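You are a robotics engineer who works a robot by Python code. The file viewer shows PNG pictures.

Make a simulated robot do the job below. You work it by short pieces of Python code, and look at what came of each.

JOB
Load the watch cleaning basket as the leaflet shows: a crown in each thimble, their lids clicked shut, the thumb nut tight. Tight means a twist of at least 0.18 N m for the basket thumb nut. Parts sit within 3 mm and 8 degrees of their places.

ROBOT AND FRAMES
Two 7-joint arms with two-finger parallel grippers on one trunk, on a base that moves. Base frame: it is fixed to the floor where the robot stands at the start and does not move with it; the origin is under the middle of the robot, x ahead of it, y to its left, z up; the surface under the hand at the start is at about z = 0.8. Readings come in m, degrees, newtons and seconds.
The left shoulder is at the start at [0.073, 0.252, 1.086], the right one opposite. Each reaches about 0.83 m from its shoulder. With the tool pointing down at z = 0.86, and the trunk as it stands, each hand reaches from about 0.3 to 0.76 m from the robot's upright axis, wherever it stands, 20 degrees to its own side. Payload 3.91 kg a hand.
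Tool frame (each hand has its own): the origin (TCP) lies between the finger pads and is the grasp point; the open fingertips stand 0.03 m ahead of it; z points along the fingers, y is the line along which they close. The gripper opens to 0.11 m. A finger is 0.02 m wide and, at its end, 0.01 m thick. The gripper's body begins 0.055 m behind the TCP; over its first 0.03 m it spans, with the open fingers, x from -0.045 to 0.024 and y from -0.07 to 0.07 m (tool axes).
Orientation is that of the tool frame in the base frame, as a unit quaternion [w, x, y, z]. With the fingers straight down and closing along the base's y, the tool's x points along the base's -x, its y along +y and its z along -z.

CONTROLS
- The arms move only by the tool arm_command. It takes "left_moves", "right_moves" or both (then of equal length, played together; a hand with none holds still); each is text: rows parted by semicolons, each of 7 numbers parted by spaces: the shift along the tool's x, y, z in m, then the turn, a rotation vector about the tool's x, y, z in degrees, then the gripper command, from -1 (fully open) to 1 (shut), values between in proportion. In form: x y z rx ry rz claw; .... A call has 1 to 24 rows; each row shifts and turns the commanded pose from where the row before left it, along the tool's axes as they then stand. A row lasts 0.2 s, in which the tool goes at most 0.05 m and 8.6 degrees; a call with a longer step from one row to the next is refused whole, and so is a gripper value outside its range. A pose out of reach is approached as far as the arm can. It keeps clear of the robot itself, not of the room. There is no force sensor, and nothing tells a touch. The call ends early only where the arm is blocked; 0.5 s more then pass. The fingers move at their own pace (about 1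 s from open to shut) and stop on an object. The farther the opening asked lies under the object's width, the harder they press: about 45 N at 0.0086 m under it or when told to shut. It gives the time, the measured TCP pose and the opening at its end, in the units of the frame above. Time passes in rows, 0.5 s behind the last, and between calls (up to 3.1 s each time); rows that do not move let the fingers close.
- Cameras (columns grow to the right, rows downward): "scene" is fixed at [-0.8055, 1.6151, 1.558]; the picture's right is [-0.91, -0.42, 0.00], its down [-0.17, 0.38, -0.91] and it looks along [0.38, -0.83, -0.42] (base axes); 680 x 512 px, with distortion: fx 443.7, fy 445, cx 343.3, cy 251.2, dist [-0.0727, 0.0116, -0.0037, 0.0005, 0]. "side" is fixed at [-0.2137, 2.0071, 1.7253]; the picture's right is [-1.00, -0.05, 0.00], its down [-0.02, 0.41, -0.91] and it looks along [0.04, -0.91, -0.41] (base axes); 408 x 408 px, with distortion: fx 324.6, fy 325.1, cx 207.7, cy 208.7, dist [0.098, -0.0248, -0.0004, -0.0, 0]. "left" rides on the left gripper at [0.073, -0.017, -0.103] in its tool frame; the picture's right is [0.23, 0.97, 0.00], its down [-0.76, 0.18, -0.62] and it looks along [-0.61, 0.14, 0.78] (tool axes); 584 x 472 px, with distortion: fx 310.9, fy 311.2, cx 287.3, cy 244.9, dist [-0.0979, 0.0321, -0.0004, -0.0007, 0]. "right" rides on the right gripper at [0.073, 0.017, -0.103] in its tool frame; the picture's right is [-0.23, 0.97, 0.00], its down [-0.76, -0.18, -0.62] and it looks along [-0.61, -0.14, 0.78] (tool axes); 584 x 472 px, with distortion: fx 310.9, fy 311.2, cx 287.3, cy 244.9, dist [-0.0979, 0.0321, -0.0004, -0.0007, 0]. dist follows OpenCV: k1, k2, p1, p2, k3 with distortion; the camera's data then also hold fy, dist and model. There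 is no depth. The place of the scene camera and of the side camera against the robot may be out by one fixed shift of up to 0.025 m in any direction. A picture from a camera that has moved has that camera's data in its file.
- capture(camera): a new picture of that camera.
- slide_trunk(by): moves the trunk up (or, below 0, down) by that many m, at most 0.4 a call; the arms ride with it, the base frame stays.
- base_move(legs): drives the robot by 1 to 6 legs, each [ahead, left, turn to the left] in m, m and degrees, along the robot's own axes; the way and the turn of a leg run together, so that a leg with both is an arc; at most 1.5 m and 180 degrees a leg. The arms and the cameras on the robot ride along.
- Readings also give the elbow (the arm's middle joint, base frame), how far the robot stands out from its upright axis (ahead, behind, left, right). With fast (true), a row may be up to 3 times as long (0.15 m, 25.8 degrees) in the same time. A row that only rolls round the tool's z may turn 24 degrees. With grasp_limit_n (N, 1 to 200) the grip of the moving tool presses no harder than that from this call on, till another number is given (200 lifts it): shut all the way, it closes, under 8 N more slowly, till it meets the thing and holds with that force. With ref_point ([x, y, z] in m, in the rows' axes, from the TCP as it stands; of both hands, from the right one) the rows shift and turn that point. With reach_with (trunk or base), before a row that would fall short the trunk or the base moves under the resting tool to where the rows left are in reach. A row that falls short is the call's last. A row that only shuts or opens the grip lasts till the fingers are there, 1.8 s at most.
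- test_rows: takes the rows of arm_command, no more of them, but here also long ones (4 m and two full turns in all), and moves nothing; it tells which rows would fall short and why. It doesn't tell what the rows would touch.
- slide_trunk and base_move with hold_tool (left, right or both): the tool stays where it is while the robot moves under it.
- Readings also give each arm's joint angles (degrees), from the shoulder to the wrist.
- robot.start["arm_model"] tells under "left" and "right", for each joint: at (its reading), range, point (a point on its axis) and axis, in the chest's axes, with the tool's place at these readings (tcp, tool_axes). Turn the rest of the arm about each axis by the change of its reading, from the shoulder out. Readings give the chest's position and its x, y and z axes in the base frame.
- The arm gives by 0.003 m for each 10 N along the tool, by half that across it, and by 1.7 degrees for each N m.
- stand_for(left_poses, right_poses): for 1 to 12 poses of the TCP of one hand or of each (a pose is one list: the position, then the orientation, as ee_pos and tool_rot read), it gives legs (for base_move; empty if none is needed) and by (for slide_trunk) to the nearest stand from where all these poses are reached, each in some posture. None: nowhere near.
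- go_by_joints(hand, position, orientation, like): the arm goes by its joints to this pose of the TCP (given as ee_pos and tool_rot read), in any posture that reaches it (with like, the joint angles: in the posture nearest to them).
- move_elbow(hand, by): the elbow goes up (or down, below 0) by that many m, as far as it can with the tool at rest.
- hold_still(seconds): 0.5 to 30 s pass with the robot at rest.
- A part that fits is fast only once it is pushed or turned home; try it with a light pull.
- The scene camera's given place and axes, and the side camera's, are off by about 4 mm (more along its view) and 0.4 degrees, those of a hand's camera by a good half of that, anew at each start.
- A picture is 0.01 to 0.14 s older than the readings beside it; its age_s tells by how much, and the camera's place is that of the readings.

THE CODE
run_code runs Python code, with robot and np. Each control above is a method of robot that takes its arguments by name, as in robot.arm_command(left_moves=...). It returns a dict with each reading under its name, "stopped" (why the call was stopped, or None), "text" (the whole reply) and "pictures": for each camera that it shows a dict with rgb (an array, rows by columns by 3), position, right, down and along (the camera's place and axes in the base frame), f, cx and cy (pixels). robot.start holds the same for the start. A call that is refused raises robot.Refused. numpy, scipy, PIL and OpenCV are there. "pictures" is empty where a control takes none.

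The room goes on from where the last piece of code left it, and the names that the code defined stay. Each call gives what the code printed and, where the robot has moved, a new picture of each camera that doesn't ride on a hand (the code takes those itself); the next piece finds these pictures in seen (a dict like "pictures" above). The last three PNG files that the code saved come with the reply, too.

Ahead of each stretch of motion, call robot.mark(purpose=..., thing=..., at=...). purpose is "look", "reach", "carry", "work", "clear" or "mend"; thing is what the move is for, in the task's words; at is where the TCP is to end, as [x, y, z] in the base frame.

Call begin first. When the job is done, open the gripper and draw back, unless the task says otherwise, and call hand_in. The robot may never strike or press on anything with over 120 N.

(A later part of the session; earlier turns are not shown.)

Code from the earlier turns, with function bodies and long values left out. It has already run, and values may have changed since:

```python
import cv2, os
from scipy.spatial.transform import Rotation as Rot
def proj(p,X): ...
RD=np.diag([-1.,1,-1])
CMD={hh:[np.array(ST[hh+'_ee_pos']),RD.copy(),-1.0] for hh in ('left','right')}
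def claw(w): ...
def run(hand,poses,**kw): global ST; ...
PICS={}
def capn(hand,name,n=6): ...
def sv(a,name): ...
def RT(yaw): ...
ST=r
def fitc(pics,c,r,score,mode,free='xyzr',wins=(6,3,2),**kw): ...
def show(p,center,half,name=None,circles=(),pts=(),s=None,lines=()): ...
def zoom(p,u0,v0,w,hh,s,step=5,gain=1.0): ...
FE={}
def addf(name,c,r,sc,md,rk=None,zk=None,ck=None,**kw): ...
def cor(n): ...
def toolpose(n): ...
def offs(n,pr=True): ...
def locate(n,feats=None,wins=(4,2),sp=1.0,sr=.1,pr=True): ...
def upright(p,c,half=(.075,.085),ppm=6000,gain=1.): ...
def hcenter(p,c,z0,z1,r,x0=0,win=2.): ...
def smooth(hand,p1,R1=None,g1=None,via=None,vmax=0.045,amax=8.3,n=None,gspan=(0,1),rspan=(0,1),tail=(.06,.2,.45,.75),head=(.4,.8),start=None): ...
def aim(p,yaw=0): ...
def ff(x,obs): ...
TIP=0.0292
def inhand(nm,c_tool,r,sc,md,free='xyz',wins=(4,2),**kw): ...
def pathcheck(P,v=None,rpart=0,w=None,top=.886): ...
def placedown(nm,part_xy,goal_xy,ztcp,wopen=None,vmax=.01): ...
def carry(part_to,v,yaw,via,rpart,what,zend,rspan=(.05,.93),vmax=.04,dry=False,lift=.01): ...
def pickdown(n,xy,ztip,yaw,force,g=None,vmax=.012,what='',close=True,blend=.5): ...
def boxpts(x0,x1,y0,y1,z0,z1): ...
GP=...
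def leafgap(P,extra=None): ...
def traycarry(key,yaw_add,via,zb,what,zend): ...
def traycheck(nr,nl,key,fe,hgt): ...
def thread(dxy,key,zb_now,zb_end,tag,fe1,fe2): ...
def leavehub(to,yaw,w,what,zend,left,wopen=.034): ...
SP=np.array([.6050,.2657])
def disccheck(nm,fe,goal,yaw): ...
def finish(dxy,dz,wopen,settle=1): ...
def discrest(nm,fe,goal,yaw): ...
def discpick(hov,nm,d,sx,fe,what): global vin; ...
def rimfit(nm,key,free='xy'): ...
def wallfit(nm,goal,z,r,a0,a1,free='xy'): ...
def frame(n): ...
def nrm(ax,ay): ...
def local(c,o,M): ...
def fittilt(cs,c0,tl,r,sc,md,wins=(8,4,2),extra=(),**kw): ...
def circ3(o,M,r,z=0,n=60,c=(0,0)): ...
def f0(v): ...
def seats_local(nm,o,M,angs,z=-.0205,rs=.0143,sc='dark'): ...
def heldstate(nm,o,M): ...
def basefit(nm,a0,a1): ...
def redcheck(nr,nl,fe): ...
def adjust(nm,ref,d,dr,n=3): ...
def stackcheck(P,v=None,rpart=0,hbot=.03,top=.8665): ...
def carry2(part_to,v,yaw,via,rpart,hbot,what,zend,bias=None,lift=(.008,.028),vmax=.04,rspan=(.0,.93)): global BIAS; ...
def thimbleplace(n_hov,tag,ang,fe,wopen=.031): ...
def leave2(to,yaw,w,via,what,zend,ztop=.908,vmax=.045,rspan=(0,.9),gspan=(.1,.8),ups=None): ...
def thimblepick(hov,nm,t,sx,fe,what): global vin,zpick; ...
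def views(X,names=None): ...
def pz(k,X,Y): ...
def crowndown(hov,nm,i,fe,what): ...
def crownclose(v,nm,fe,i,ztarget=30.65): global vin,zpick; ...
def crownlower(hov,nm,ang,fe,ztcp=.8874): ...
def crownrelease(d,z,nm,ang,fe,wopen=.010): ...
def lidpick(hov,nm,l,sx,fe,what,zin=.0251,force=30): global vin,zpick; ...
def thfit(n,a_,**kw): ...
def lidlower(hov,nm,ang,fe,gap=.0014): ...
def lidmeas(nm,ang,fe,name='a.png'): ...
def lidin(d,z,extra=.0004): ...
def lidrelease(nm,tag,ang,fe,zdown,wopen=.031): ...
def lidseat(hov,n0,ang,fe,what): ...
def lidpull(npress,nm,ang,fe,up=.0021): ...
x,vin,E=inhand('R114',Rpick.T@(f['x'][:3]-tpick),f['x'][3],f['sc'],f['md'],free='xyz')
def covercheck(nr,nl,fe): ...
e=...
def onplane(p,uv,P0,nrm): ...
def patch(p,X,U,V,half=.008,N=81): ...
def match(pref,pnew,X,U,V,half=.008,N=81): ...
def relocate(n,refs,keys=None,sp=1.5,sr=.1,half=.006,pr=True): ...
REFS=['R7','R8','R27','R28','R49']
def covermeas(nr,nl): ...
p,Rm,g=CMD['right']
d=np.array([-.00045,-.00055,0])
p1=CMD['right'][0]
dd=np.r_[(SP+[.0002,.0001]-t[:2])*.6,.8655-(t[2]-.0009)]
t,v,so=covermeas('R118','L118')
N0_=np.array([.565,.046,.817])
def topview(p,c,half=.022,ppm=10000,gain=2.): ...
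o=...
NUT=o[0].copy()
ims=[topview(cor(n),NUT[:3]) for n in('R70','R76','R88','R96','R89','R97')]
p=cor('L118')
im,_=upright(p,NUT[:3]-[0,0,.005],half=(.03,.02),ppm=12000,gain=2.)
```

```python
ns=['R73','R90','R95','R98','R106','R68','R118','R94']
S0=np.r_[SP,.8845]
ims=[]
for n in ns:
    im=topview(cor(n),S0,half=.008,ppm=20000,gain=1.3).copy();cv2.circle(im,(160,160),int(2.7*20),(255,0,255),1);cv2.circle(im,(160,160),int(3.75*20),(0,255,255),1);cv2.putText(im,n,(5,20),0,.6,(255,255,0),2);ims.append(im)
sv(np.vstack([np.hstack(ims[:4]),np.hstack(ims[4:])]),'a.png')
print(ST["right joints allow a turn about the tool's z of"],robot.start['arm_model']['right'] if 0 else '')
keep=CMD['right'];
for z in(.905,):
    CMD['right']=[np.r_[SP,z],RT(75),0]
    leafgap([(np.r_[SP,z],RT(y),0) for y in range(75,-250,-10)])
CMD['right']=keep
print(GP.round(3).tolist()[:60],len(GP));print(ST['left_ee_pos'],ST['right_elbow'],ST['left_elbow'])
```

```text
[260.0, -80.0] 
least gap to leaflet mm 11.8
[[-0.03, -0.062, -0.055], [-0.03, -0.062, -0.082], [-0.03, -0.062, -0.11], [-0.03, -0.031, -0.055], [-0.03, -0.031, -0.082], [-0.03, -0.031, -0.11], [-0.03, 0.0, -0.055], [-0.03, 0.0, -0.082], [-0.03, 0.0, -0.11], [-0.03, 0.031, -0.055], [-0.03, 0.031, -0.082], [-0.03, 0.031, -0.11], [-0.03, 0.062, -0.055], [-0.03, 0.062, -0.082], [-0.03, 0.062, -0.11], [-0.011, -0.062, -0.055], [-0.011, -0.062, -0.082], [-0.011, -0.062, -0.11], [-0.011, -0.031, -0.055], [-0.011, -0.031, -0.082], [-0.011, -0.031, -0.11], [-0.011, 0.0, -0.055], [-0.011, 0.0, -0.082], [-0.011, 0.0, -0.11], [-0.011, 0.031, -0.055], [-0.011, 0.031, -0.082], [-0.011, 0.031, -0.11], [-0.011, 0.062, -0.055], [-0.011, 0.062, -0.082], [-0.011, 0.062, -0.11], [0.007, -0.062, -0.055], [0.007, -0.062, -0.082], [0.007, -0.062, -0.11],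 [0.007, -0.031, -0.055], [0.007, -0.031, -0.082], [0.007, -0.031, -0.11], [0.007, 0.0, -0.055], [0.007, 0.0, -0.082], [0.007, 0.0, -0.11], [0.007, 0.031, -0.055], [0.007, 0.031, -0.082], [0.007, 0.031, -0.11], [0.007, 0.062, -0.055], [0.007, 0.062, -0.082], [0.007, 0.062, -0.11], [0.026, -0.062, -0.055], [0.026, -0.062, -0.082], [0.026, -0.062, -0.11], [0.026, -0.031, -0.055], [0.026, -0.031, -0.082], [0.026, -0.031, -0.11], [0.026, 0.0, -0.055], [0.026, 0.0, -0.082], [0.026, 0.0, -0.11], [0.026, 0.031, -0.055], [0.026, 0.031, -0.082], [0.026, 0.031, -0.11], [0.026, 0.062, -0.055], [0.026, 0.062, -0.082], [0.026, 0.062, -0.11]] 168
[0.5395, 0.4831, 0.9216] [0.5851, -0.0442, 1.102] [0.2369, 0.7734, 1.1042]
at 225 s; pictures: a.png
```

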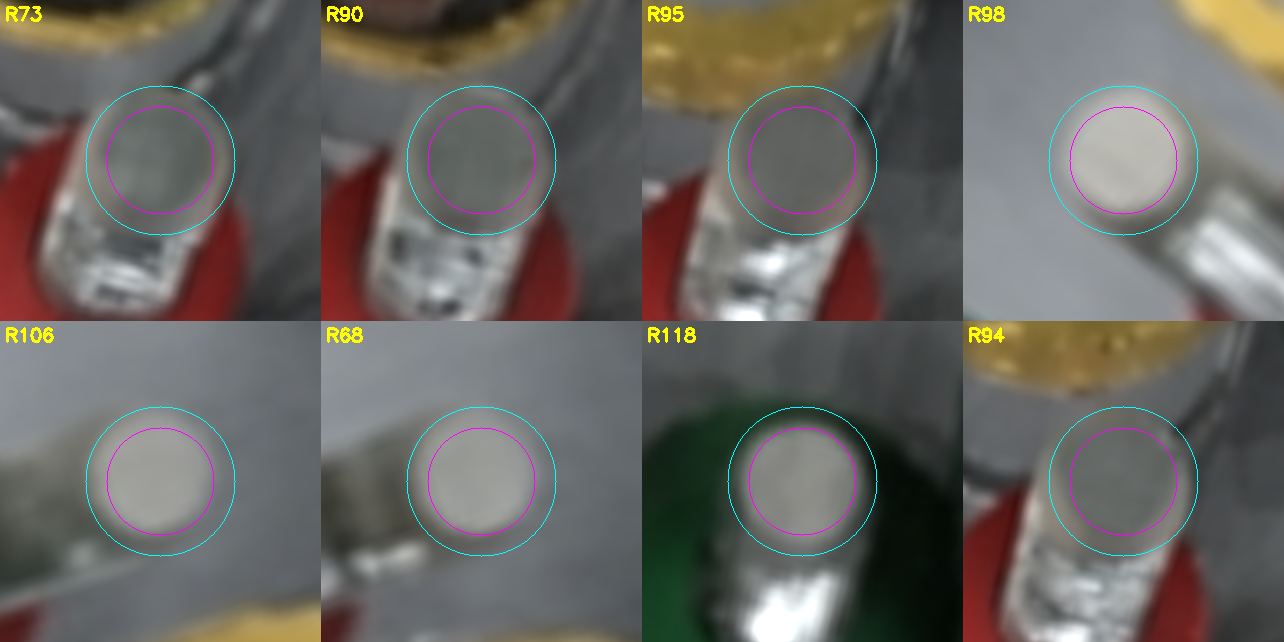

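```python
addf('grnS',[.6053,.2659,.8668],FE['grn']['x'][3],'cg','in')
addf('nut',NUT[:3],NUT[3],'max','in',n=24)
p,Rm,g=CMD['right'];go=claw(.040)
robot.mark(purpose='clear',thing='green cover',at=[.606,.266,.923])
r=run('right',[(p,Rm,go)])
capn('right','R119',3);locate('R119','scr0 scr1',pr=False);relocate('R119',REFS,pr=False);f=FE['grnS'];o=fitc([cor('R119')],f['x'][:3],f['x'][3],f['sc'],f['md'],free='xyz',wins=(4,2));print('cover',o[0],o[2])
ph,Rh=aim([NUT[0],NUT[1],.858],7)
P0=[(p+[0,0,u],Rm,go) for u in(.008,.0245)]
P=P0+smooth('right',ph,Rh,go,via=[[.602,.25,.945],[.567,.06,.92]],start=P0[-1],head=(.7,),vmax=.045,rspan=(.1,.8))
gap=pathcheck(P);hh=stackcheck(P,top=.869);print([q[0].round(3).tolist() for q in P]);assert gap>.003 and hh>.004
robot.mark(purpose='reach',thing='thumb nut',at=[round(NUT[0],4),round(NUT[1],4),.839])
r=run('right',P)
capn('right','R120',4);locate('R120','nut scr0 scr1 scr2')
show(cor('R120'),(292,236),236,'a.png',s=2,circles=[NUT,np.r_[NUT[:3],.015]])
```

```text
right t=225.7 pos [0.6061 0.2676 0.8978] err mm [ 1.3  2.2 -0.5] rot err [ 0.05 -0.   -0.12] w 0.0404 stopped None q [122.9, 1.3, -92.5, 93.3, -87.7, 87.3, -88.4]
cover [0.6054 0.266  0.8668 0.0492] 0.1666556525069203
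rows 11 least gap to spindle mm 15.7
least height over the rim mm 27.8
[[0.605, 0.265, 0.906], [0.605, 0.265, 0.923], [0.6, 0.239, 0.93], [0.593, 0.2, 0.929], [0.586, 0.161, 0.923], [0.579, 0.122, 0.913], [0.572, 0.085, 0.898], [0.568, 0.06, 0.882], [0.566, 0.049, 0.868], [0.566, 0.046, 0.861], [0.566, 0.045, 0.858]]
right t=228.1 pos [0.5649 0.047  0.8588] err mm [-0.7  2.1  0.3] rot err [ 0.16  0.12 -0.04] w 0.0404 stopped None q [120.4, 40.7, -96.6, 128.5, -94.4, 84.6, -99.1]
R120 pn [ 0.91  0.24 -0.16 -0.05 -0.03  0.02] sd [0.27 0.27 0.22 0.08 0.1  0.05] {'nut': (24, 0.16), 'scr0': (24, 0.14)}
R120 tool [0.5661 0.047  0.858 ] minus cmd [ 0.55  2.08 -0.51] rot [ 0.27  0.11 -0.04] minus ee [ 1.24  0.02 -0.81]
at 228 s; pictures: scene, side, a.png
```

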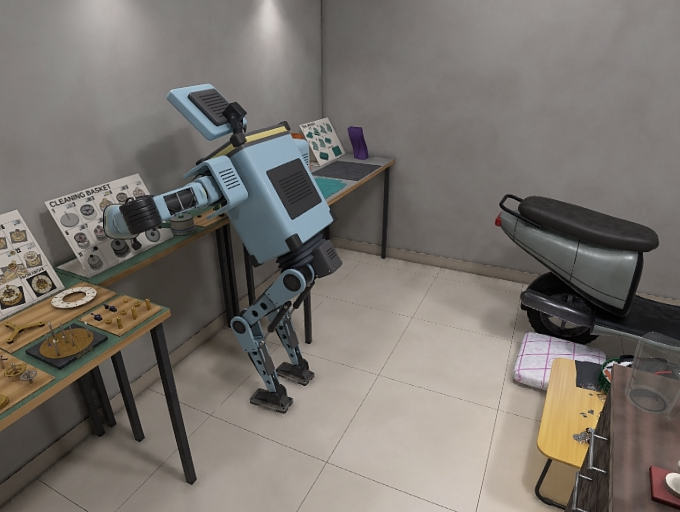

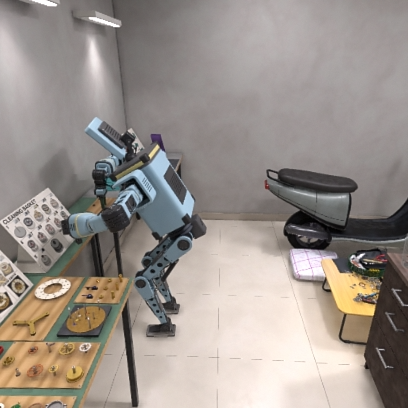

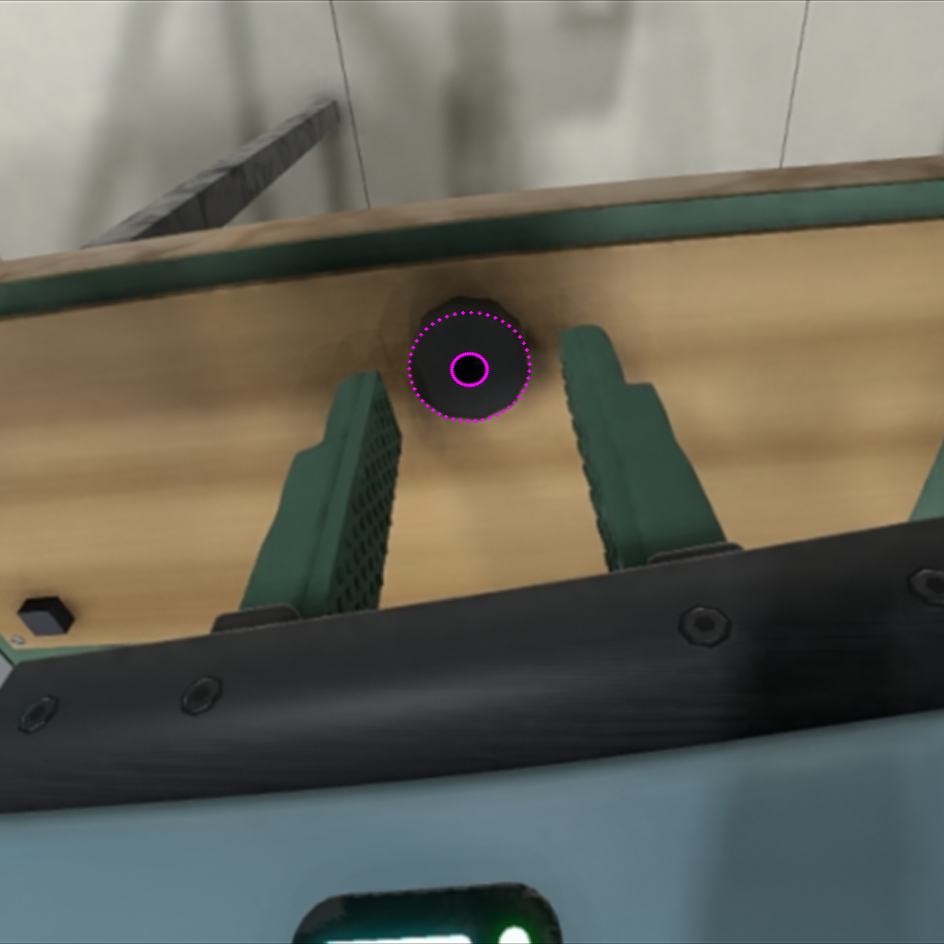

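```python
r=pickdown('R120',NUT[:2],.8390-TIP,7,25,what='thumb nut',close=False,blend=.3,vmax=.01)
capn('right','R121',4);locate('R121','nut scr0 scr1 scr2');tp,tR=toolpose('R121');v=tR.T@(NUT[:3]-tp);print('nut top in tool',(v*1000).round(2))
p,Rm,g=CMD['right'];d=np.r_[(NUT[:2]-tp[:2])*.8,0] if np.hypot(*v[:2])>.0008 else np.zeros(3)
P=[(p+d,Rm,g)]*2 if np.abs(d).max()>0 else []
r=run('right',P+[(p+d,Rm,1.0)],grasp_limit_n=25)
capn('right','R122',5);locate('R122','scr0 scr1',pr=False);tpick,Rpick=toolpose('R122')
x,vin,E=inhand('R122',[0,0,v[2]],NUT[3],'max','in',free='xy',n=24)
a=show(cor('R122'),(292,190),60,None,s=8,circles=[x,np.r_[x[:3],.015]],pts=E);sv(a*1.8,'a.png')
```

```text
right t=229.2 pos [0.5667 0.0455 0.8378] err mm [ 1.1  1.5 -1.7] rot err [0.27 0.18 0.02] w 0.0404 stopped None q [118.2, 40.6, -98.0, 127.8, -97.5, 83.4, -99.4]
R121 pn [ 0.04  0.16  0.86  0.01 -0.02  0.  ] sd [0.44 0.24 0.68 0.1  0.1  0.1 ] {'nut': (24, 0.17)}
R121 tool [0.5667 0.0458 0.8387] minus cmd [ 1.15  1.88 -0.76] rot [0.34 0.21 0.02] minus ee [0.01 0.35 0.94]
nut top in tool [ 0.6  -0.2  20.08]
right t=230.2 pos [0.5666 0.0455 0.8376] err mm [ 1.   1.5 -1.9] rot err [0.05 0.05 0.02] w 0.027 stopped None q [118.2, 40.4, -98.1, 127.9, -97.7, 83.7, -99.1]
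R122 part [0.5665 0.0454 0.8179 0.0044] pts 24 rms 0.36 in tool mm [ 0.08 -0.08 20.08]
at 230 s; pictures: scene, side, a.png
```

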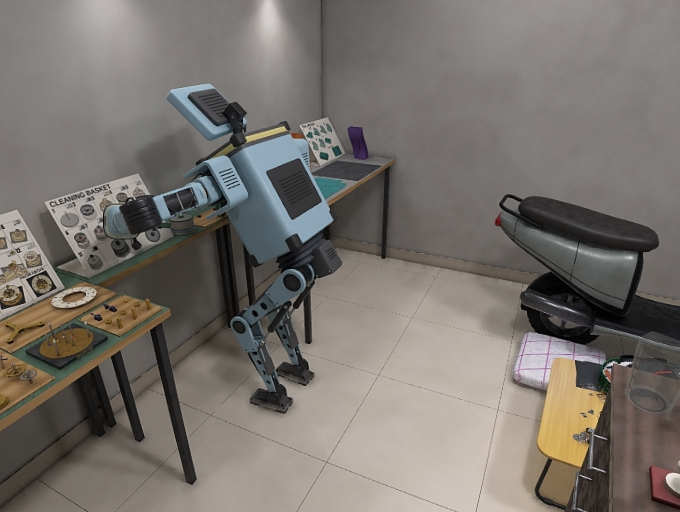

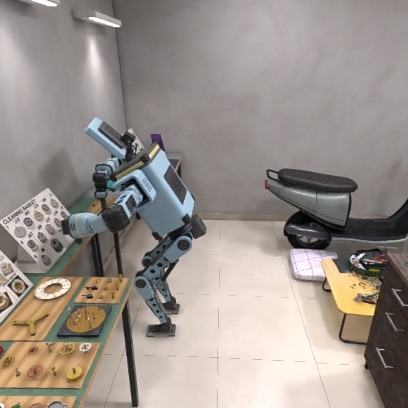

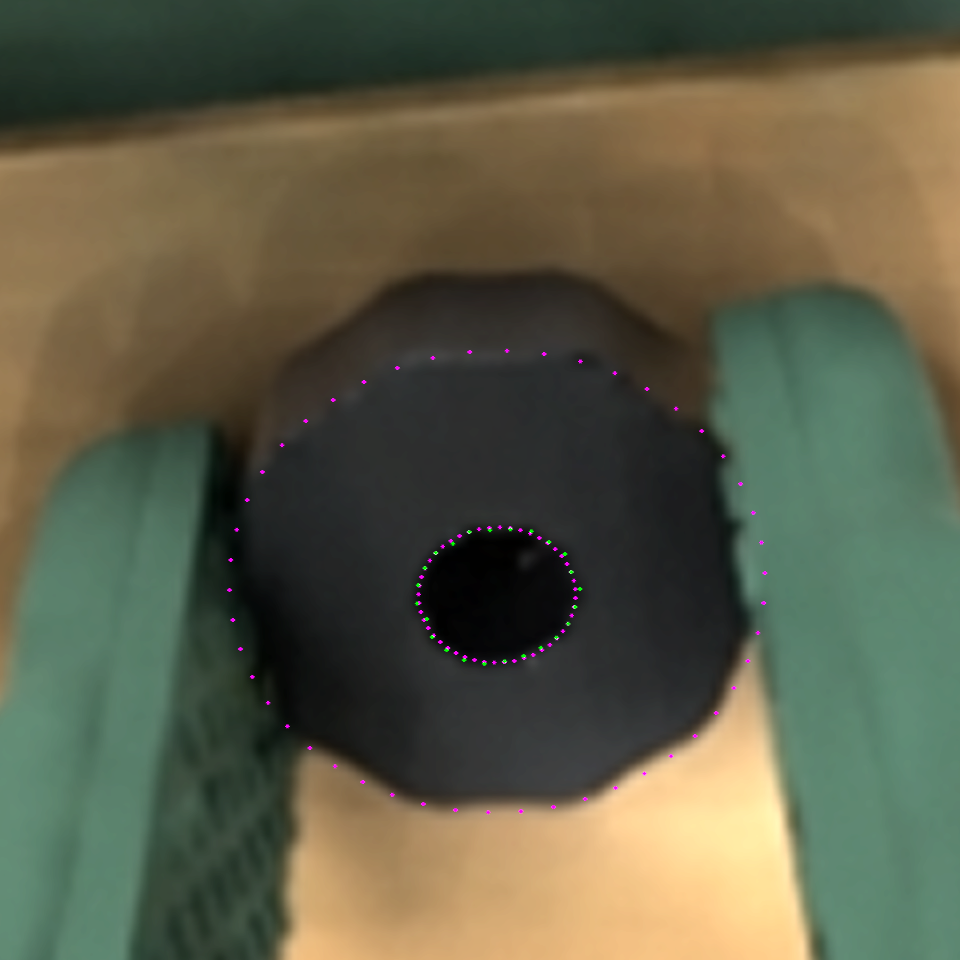

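```python
p0=CMD['right'][0].copy()
r=carry2(np.r_[SP,.9040],vin,74,[p0+[0,.005,.10],[.597,.21,.945],[.605,.267,.942]],.015,.035,'thumb nut',.912,vmax=.04,bias=(.0012,.0009,-.0006))
capn('right','R123',5);capn('left','L123',6);locate('R123','grnS scr0 scr1')
x,v_,E=inhand('R123',vin,NUT[3],'max','in',free='xy',n=24);print('minus spindle',((x[:2]-SP)*1000).round(2),((x[:2]-SP)@e[:2]*1000).round(2))
show(cor('R123'),(292,236),236,'a.png',s=2,circles=[FE['grnS']['x']])
sv(upright(cor('L123'),[SP[0],SP[1],.888],(.035,.025),14000,gain=1.4)[0],'b.png');print(r["right joints allow a turn about the tool's z of"])
```

```text
rows 14 least gap to spindle mm 132.2
least height over the rim mm 35.7
least gap to leaflet mm 60.8
[[0.566, 0.044, 0.848], [0.566, 0.044, 0.868], [0.566, 0.05, 0.886], [0.57, 0.069, 0.906], [0.574, 0.094, 0.918], [0.579, 0.12, 0.927], [0.584, 0.147, 0.933], [0.589, 0.174, 0.937], [0.594, 0.202, 0.938], [0.599, 0.23, 0.938], [0.602, 0.25, 0.935], [0.604, 0.262, 0.931], [0.604, 0.265, 0.926], [0.604, 0.265, 0.925]]
right t=233.4 pos [0.6053 0.2659 0.9245] err mm [ 1.6  1.  -0.2] rot err [0.05 0.   0.16] w 0.027 stopped None q [124.5, 1.4, -89.3, 93.6, -86.1, 90.6, -162.0]
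R123 pn [-0.67 -0.16 -0.06  0.15  0.08  0.01] sd [0.25 0.18 0.17 0.06 0.07 0.05] {'grnS': (54, 0.09), 'scr1': (24, 0.08)}
R123 tool [0.6045 0.2655 0.9238] minus cmd [ 0.71  0.64 -0.91] rot [0.18 0.02 0.16] minus ee [-0.84 -0.36 -0.73]
R123 part [0.6046 0.2655 0.9037 0.0044] pts 24 rms 0.67 in tool mm [ 0.03 -0.16 20.08]
minus spindle [-0.4  -0.18] 0.44
[350.0, -10.0]
at 233 s; pictures: scene, side, a.png, b.png
```

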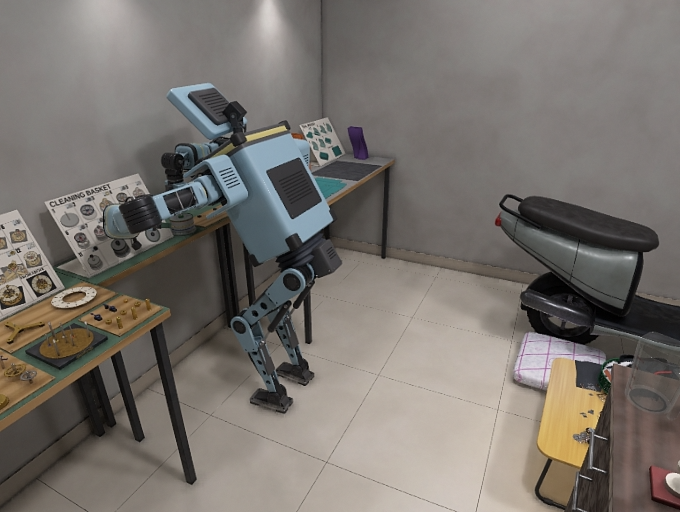

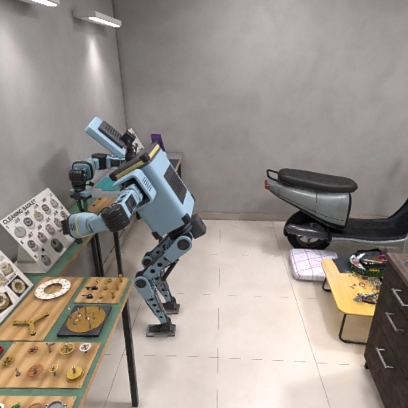

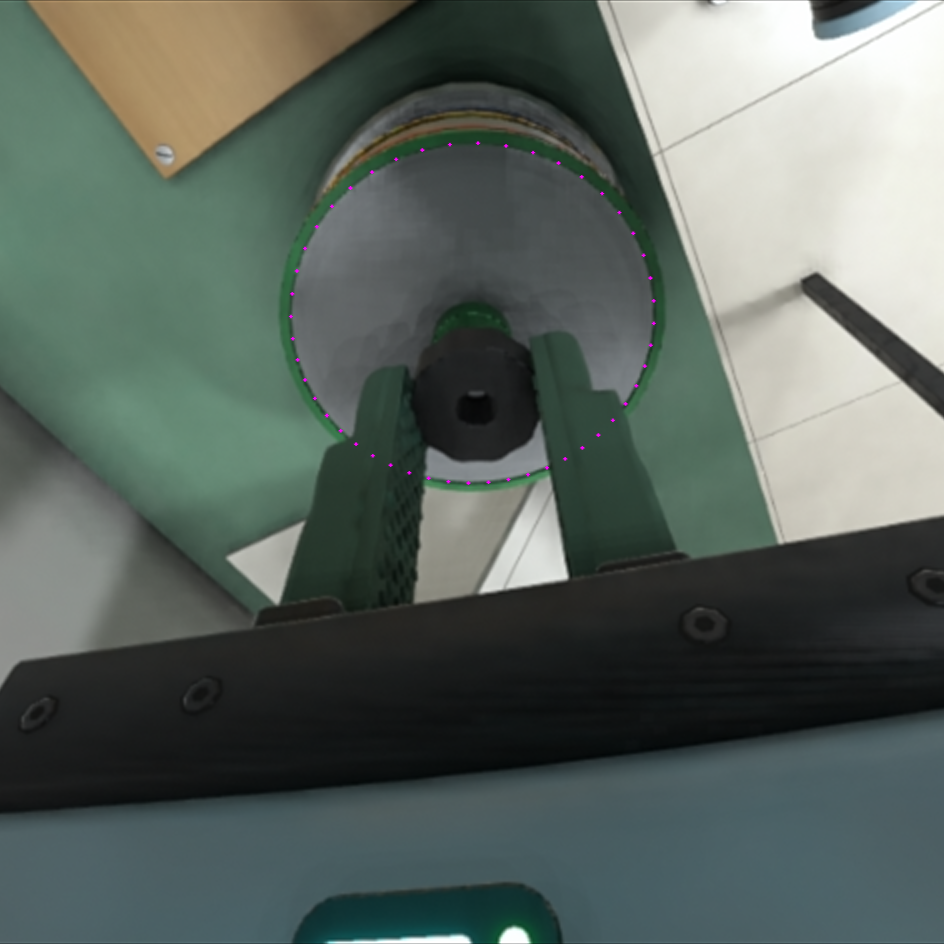

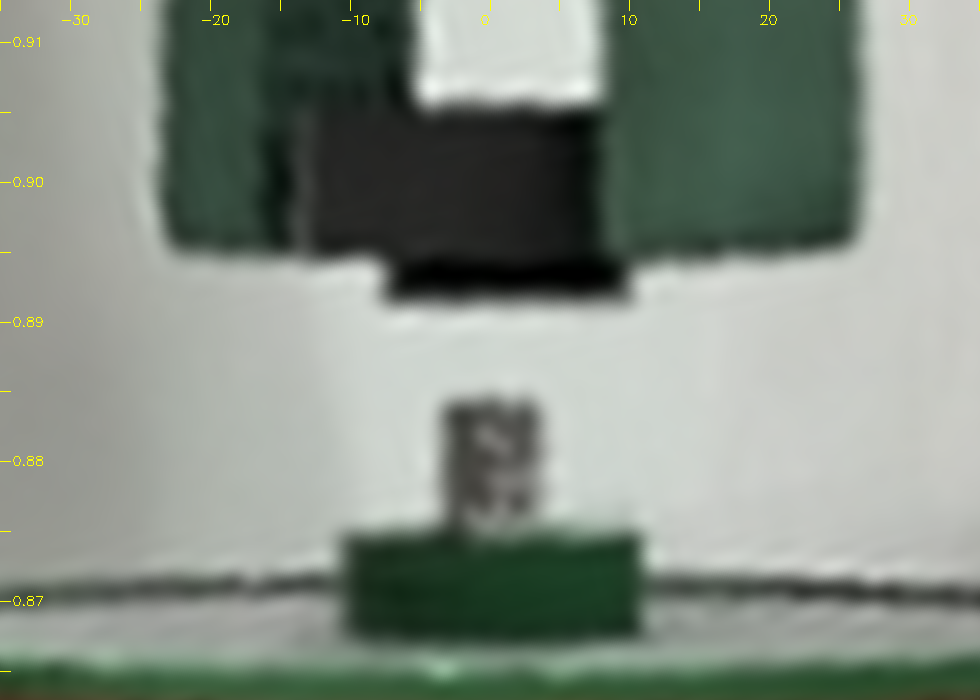

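```python
x,vin,E=inhand('R122',[.0005,0,.0194],NUT[3],'max','in',free='xy',n=24)
def nutside(nl):
    cl=cor(nl);im,e_=upright(cl,[SP[0],SP[1],.884],(.035,.02),14000,gain=1.4);return im
def yawof(R_): 
    M=R_@RD.T;return np.degrees(np.arctan2(M[1,0],M[0,0]))
def nutmeas(nr,nl,fe='grnS scr0 scr1'):
    capn('right',nr,5);capn('left',nl,6);locate(nr,fe);tp,tR=toolpose(nr)
    x,v_,E=inhand(nr,vin,NUT[3],'max','in',free='xy',n=24)
    print('nut minus spindle',((x[:2]-SP)*1000).round(2),'top z',x[2].round(4),'cmd z',CMD['right'][0][2].round(4),'yaw cmd',round(yawof(CMD['right'][1]),2),'cam',round(yawof(tR),2),'j7',ST['right_joint angles'][6])
    sv(nutside(nl),'b.png');a=show(cor(nr),(292,190),60,None,s=8);sv(a*1.8,'a.png');return x
p,Rm,g=CMD['right'];d=np.array([.0006,.0005,0])
r=run('right',[(p+d+[0,0,-dz],Rm,g) for dz in(.0015,.005,.008,.0098)])
x=nutmeas('R124','L124')
```

```text
R122 part [0.5661 0.0454 0.8186 0.0044] pts 24 rms 0.27 in tool mm [ 0.47  0.   19.4 ]
right t=234.6 pos [0.6044 0.2648 0.917 ] err mm [ 0.1 -0.6  2.1] rot err [ 0.03 -0.16  0.  ] w 0.027 stopped None q [123.9, 1.3, -89.9, 93.5, -86.9, 90.0, -162.0]
R124 pn [ 0.54  0.82 -0.9   0.18  0.04  0.03] sd [0.24 0.17 0.16 0.06 0.07 0.05] {'grnS': (55, 0.11), 'scr1': (24, 0.03)}
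R124 tool [0.6049 0.2663 0.9162] minus cmd [0.52 0.87 1.34] rot [ 0.16 -0.06  0.09] minus ee [ 0.47  1.47 -0.77]
R124 part [0.6047 0.2659 0.8968 0.0044] pts 23 rms 0.43 in tool mm [ 0.46  0.05 19.4 ]
nut minus spindle [-0.29  0.18] top z 0.8968 cmd z 0.9149 yaw cmd 74.15 cam 74.24 j7 -162.0
at 235 s; pictures: scene, side, b.png, a.png
```

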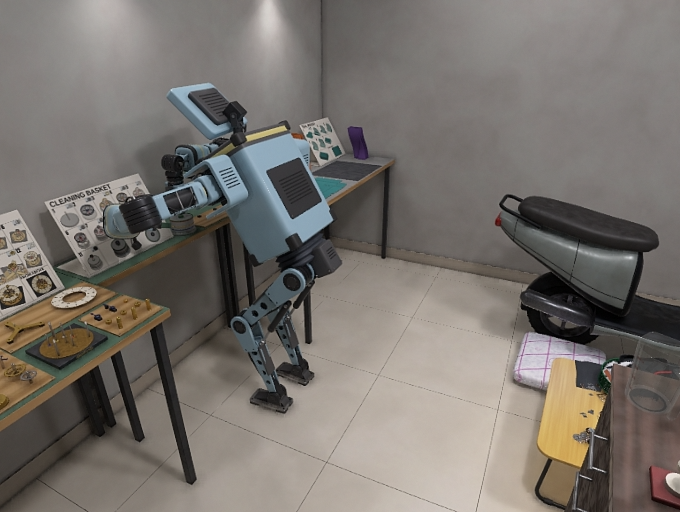

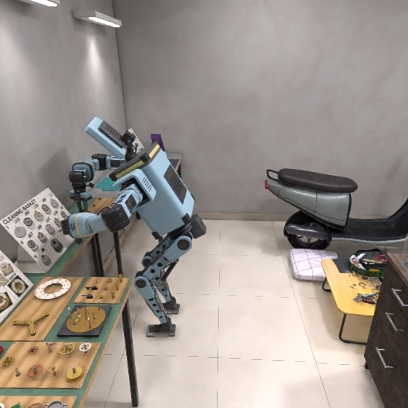

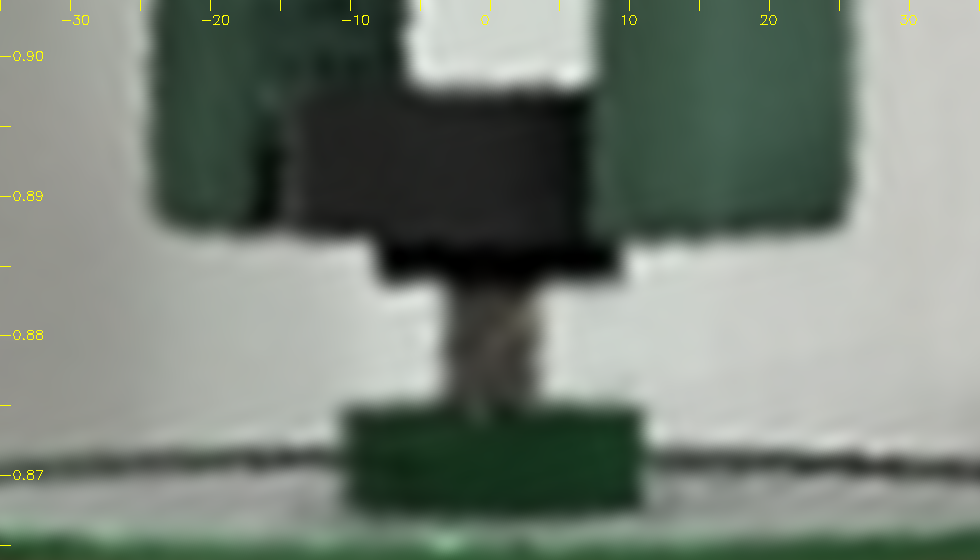

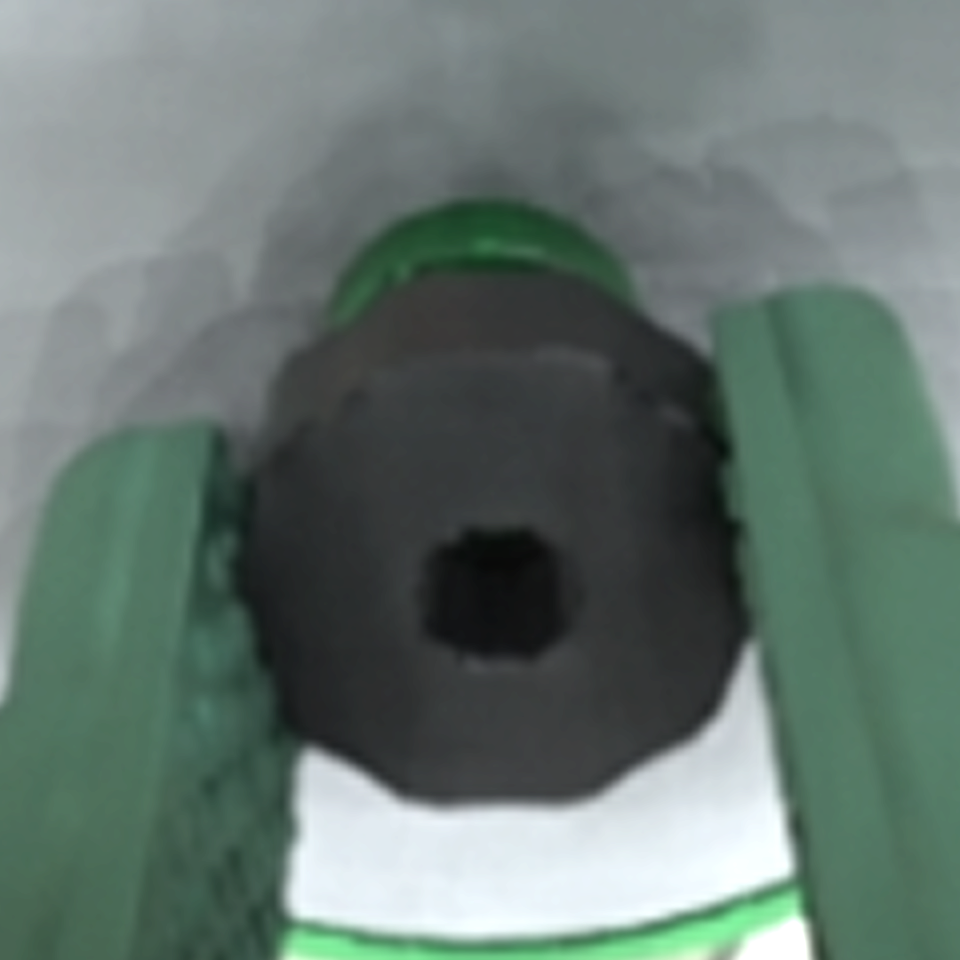

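```python
def roll(angles,dz=None,**kw):
    p,Rm,g=CMD['right'];P=[];a=0
    for i,da in enumerate(angles):
        a+=da;P.append((p+[0,0,0 if dz is None else dz*a/sum(angles)],Rm@Rot.from_rotvec([0,0,a],degrees=True).as_matrix(),g))
    assert leafgap(P)>.005
    return run('right',P,**kw)
robot.mark(purpose='work',thing='thumb nut',at=[.605,.266,.907])
r=roll([10,20,23,23,14])
x=nutmeas('R125','L125')
```

```text
least gap to leaflet mm 38.2
right t=236.2 pos [0.605 0.266 0.915] err mm [0.7 0.6 0.1] rot err [ 0.16 -0.02 -0.13] w 0.027 stopped None q [125.7, 1.4, -91.5, 93.7, -85.3, 88.2, -72.0]
R125 pn [-0.48  0.17 -0.62 -0.04  0.    0.06] sd [0.18 0.22 0.17 0.06 0.07 0.06] {'grnS': (55, 0.1), 'scr0': (24, 0.05)}
R125 tool [0.6053 0.2659 0.9143] minus cmd [ 0.92  0.48 -0.63] rot [ 0.1  -0.06  0.06] minus ee [ 0.27 -0.12 -0.75]
R125 part [0.605  0.2661 0.8949 0.0044] pts 22 rms 0.28 in tool mm [ 0.36  0.09 19.4 ]
nut minus spindle [-0.03  0.37] top z 0.8949 cmd z 0.9149 yaw cmd -15.85 cam -15.79 j7 -72.0
at 236 s; pictures: scene, side, b.png, a.png
```

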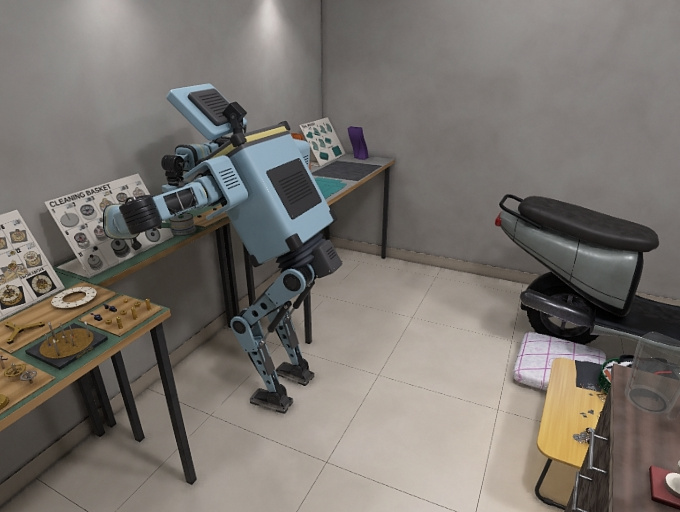

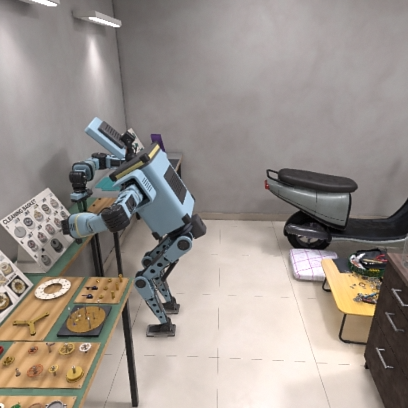

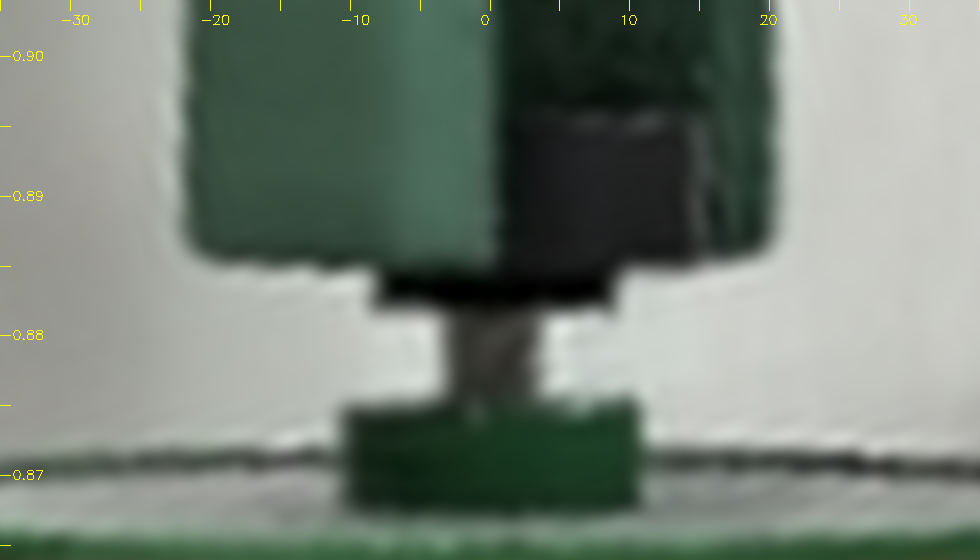

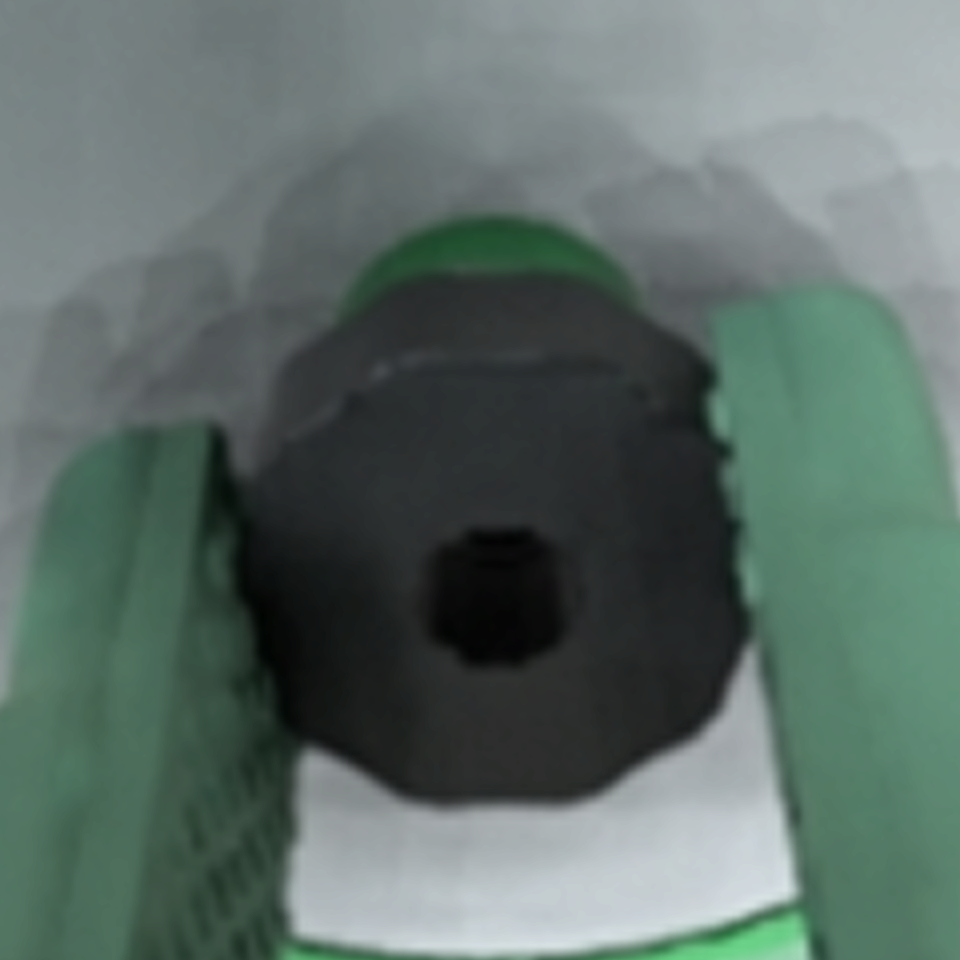

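```python
p,Rm,g=CMD['right']
r=run('right',[(p+[0,0,-dz],Rm,g) for dz in(.0012,.0024,.003)])
x=nutmeas('R126','L126')
```

```text
right t=236.8 pos [0.6049 0.2657 0.9126] err mm [0.6 0.3 0.7] rot err [ 0.05  0.   -0.02] w 0.027 stopped None q [125.6, 1.4, -91.7, 93.6, -85.4, 88.1, -72.2]
R126 pn [-0.16 -0.08 -0.27 -0.05 -0.02  0.05] sd [0.17 0.22 0.17 0.06 0.07 0.06] {'grnS': (55, 0.09), 'scr0': (24, 0.08)}
R126 tool [0.6055 0.2656 0.9127] minus cmd [1.13 0.24 0.84] rot [ 0.   -0.17  0.12] minus ee [ 0.58 -0.07  0.13]
R126 part [0.6053 0.2658 0.8933 0.0044] pts 22 rms 0.32 in tool mm [ 0.3   0.15 19.4 ]
nut minus spindle [0.28 0.14] top z 0.8933 cmd z 0.9119 yaw cmd -15.85 cam -15.73 j7 -72.2
at 237 s; pictures: scene, side, b.png, a.png
```

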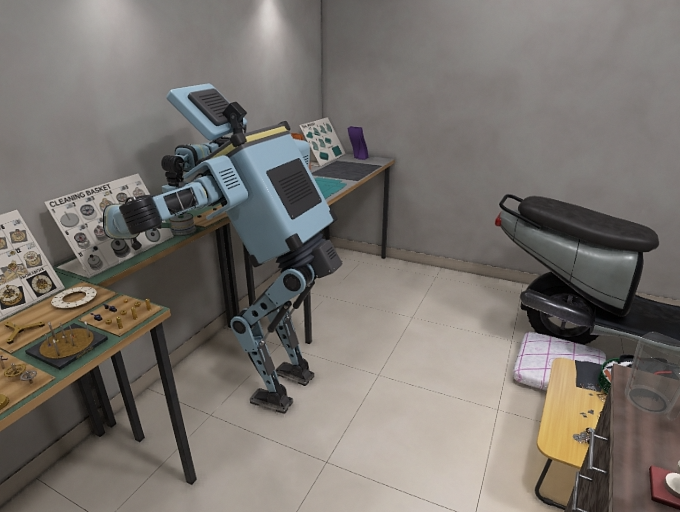

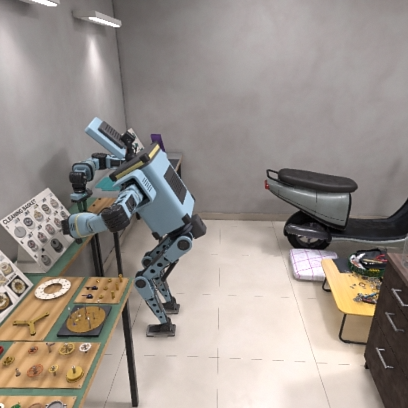

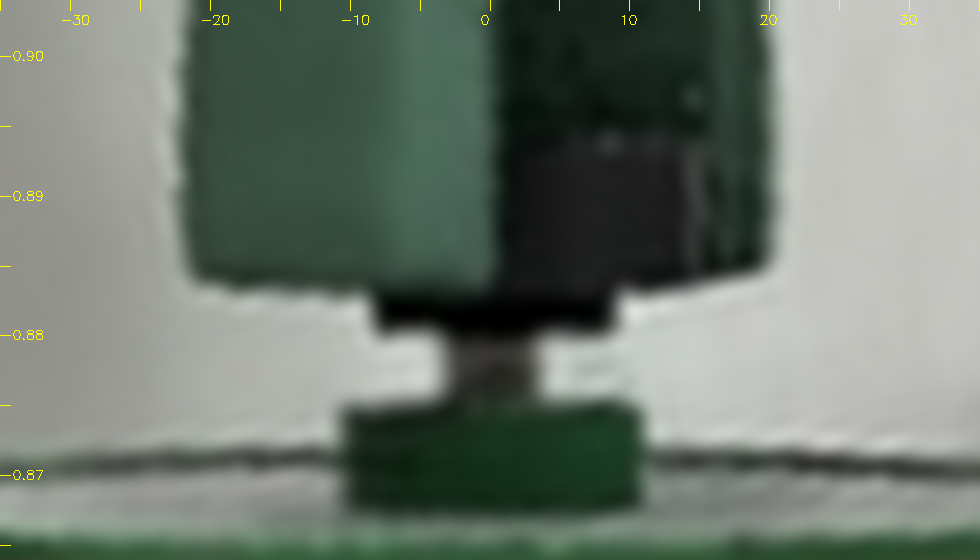

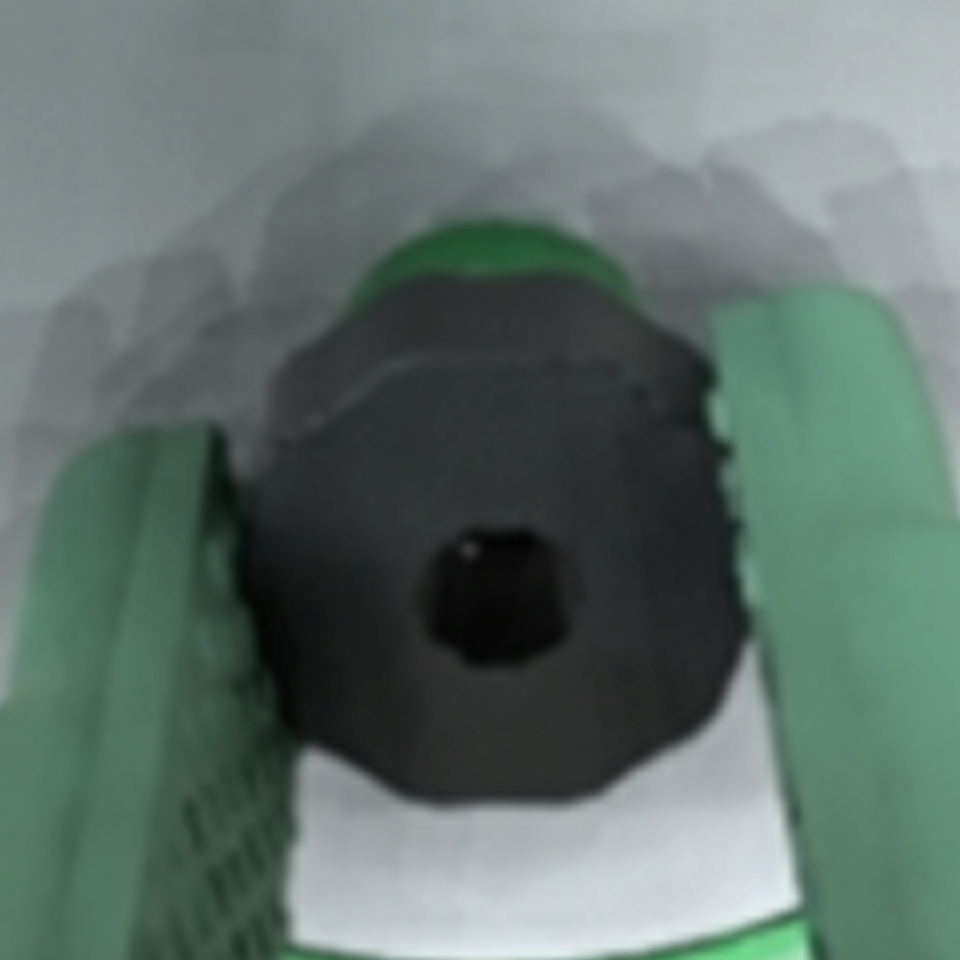

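```python
r=roll([12,23,24,24,17])
x=nutmeas('R127','L127',fe='grnS scr0 scr1')
im=np.rot90(zoom(PICS['L127'],150,60,300,300,3),2);sv(im,'c.png')
```

```text
least gap to leaflet mm 18.7
right t=238.2 pos [0.6047 0.2657 0.9123] err mm [0.4 0.3 0.4] rot err [-0.07  0.19 -0.3 ] w 0.027 stopped None q [128.3, 1.1, -94.9, 93.4, -82.6, 84.9, 27.7]
R127 pn [ 0.07  0.42 -0.05 -0.12  0.05 -0.18] sd [0.17 0.2  0.18 0.06 0.07 0.06] {'grnS': (55, 0.09), 'scr1': (24, 0.04)}
R127 tool [0.6054 0.2656 0.9124] minus cmd [1.06 0.2  0.53] rot [-0.2   0.15 -0.35] minus ee [ 0.7  -0.1   0.11]
R127 part [0.6055 0.2658 0.893  0.0044] pts 24 rms 0.27 in tool mm [ 0.36  0.02 19.4 ]
nut minus spindle [0.53 0.13] top z 0.893 cmd z 0.9119 yaw cmd -115.85 cam -116.2 j7 27.7
at 238 s; pictures: scene, side, b.png, a.png, c.png
```

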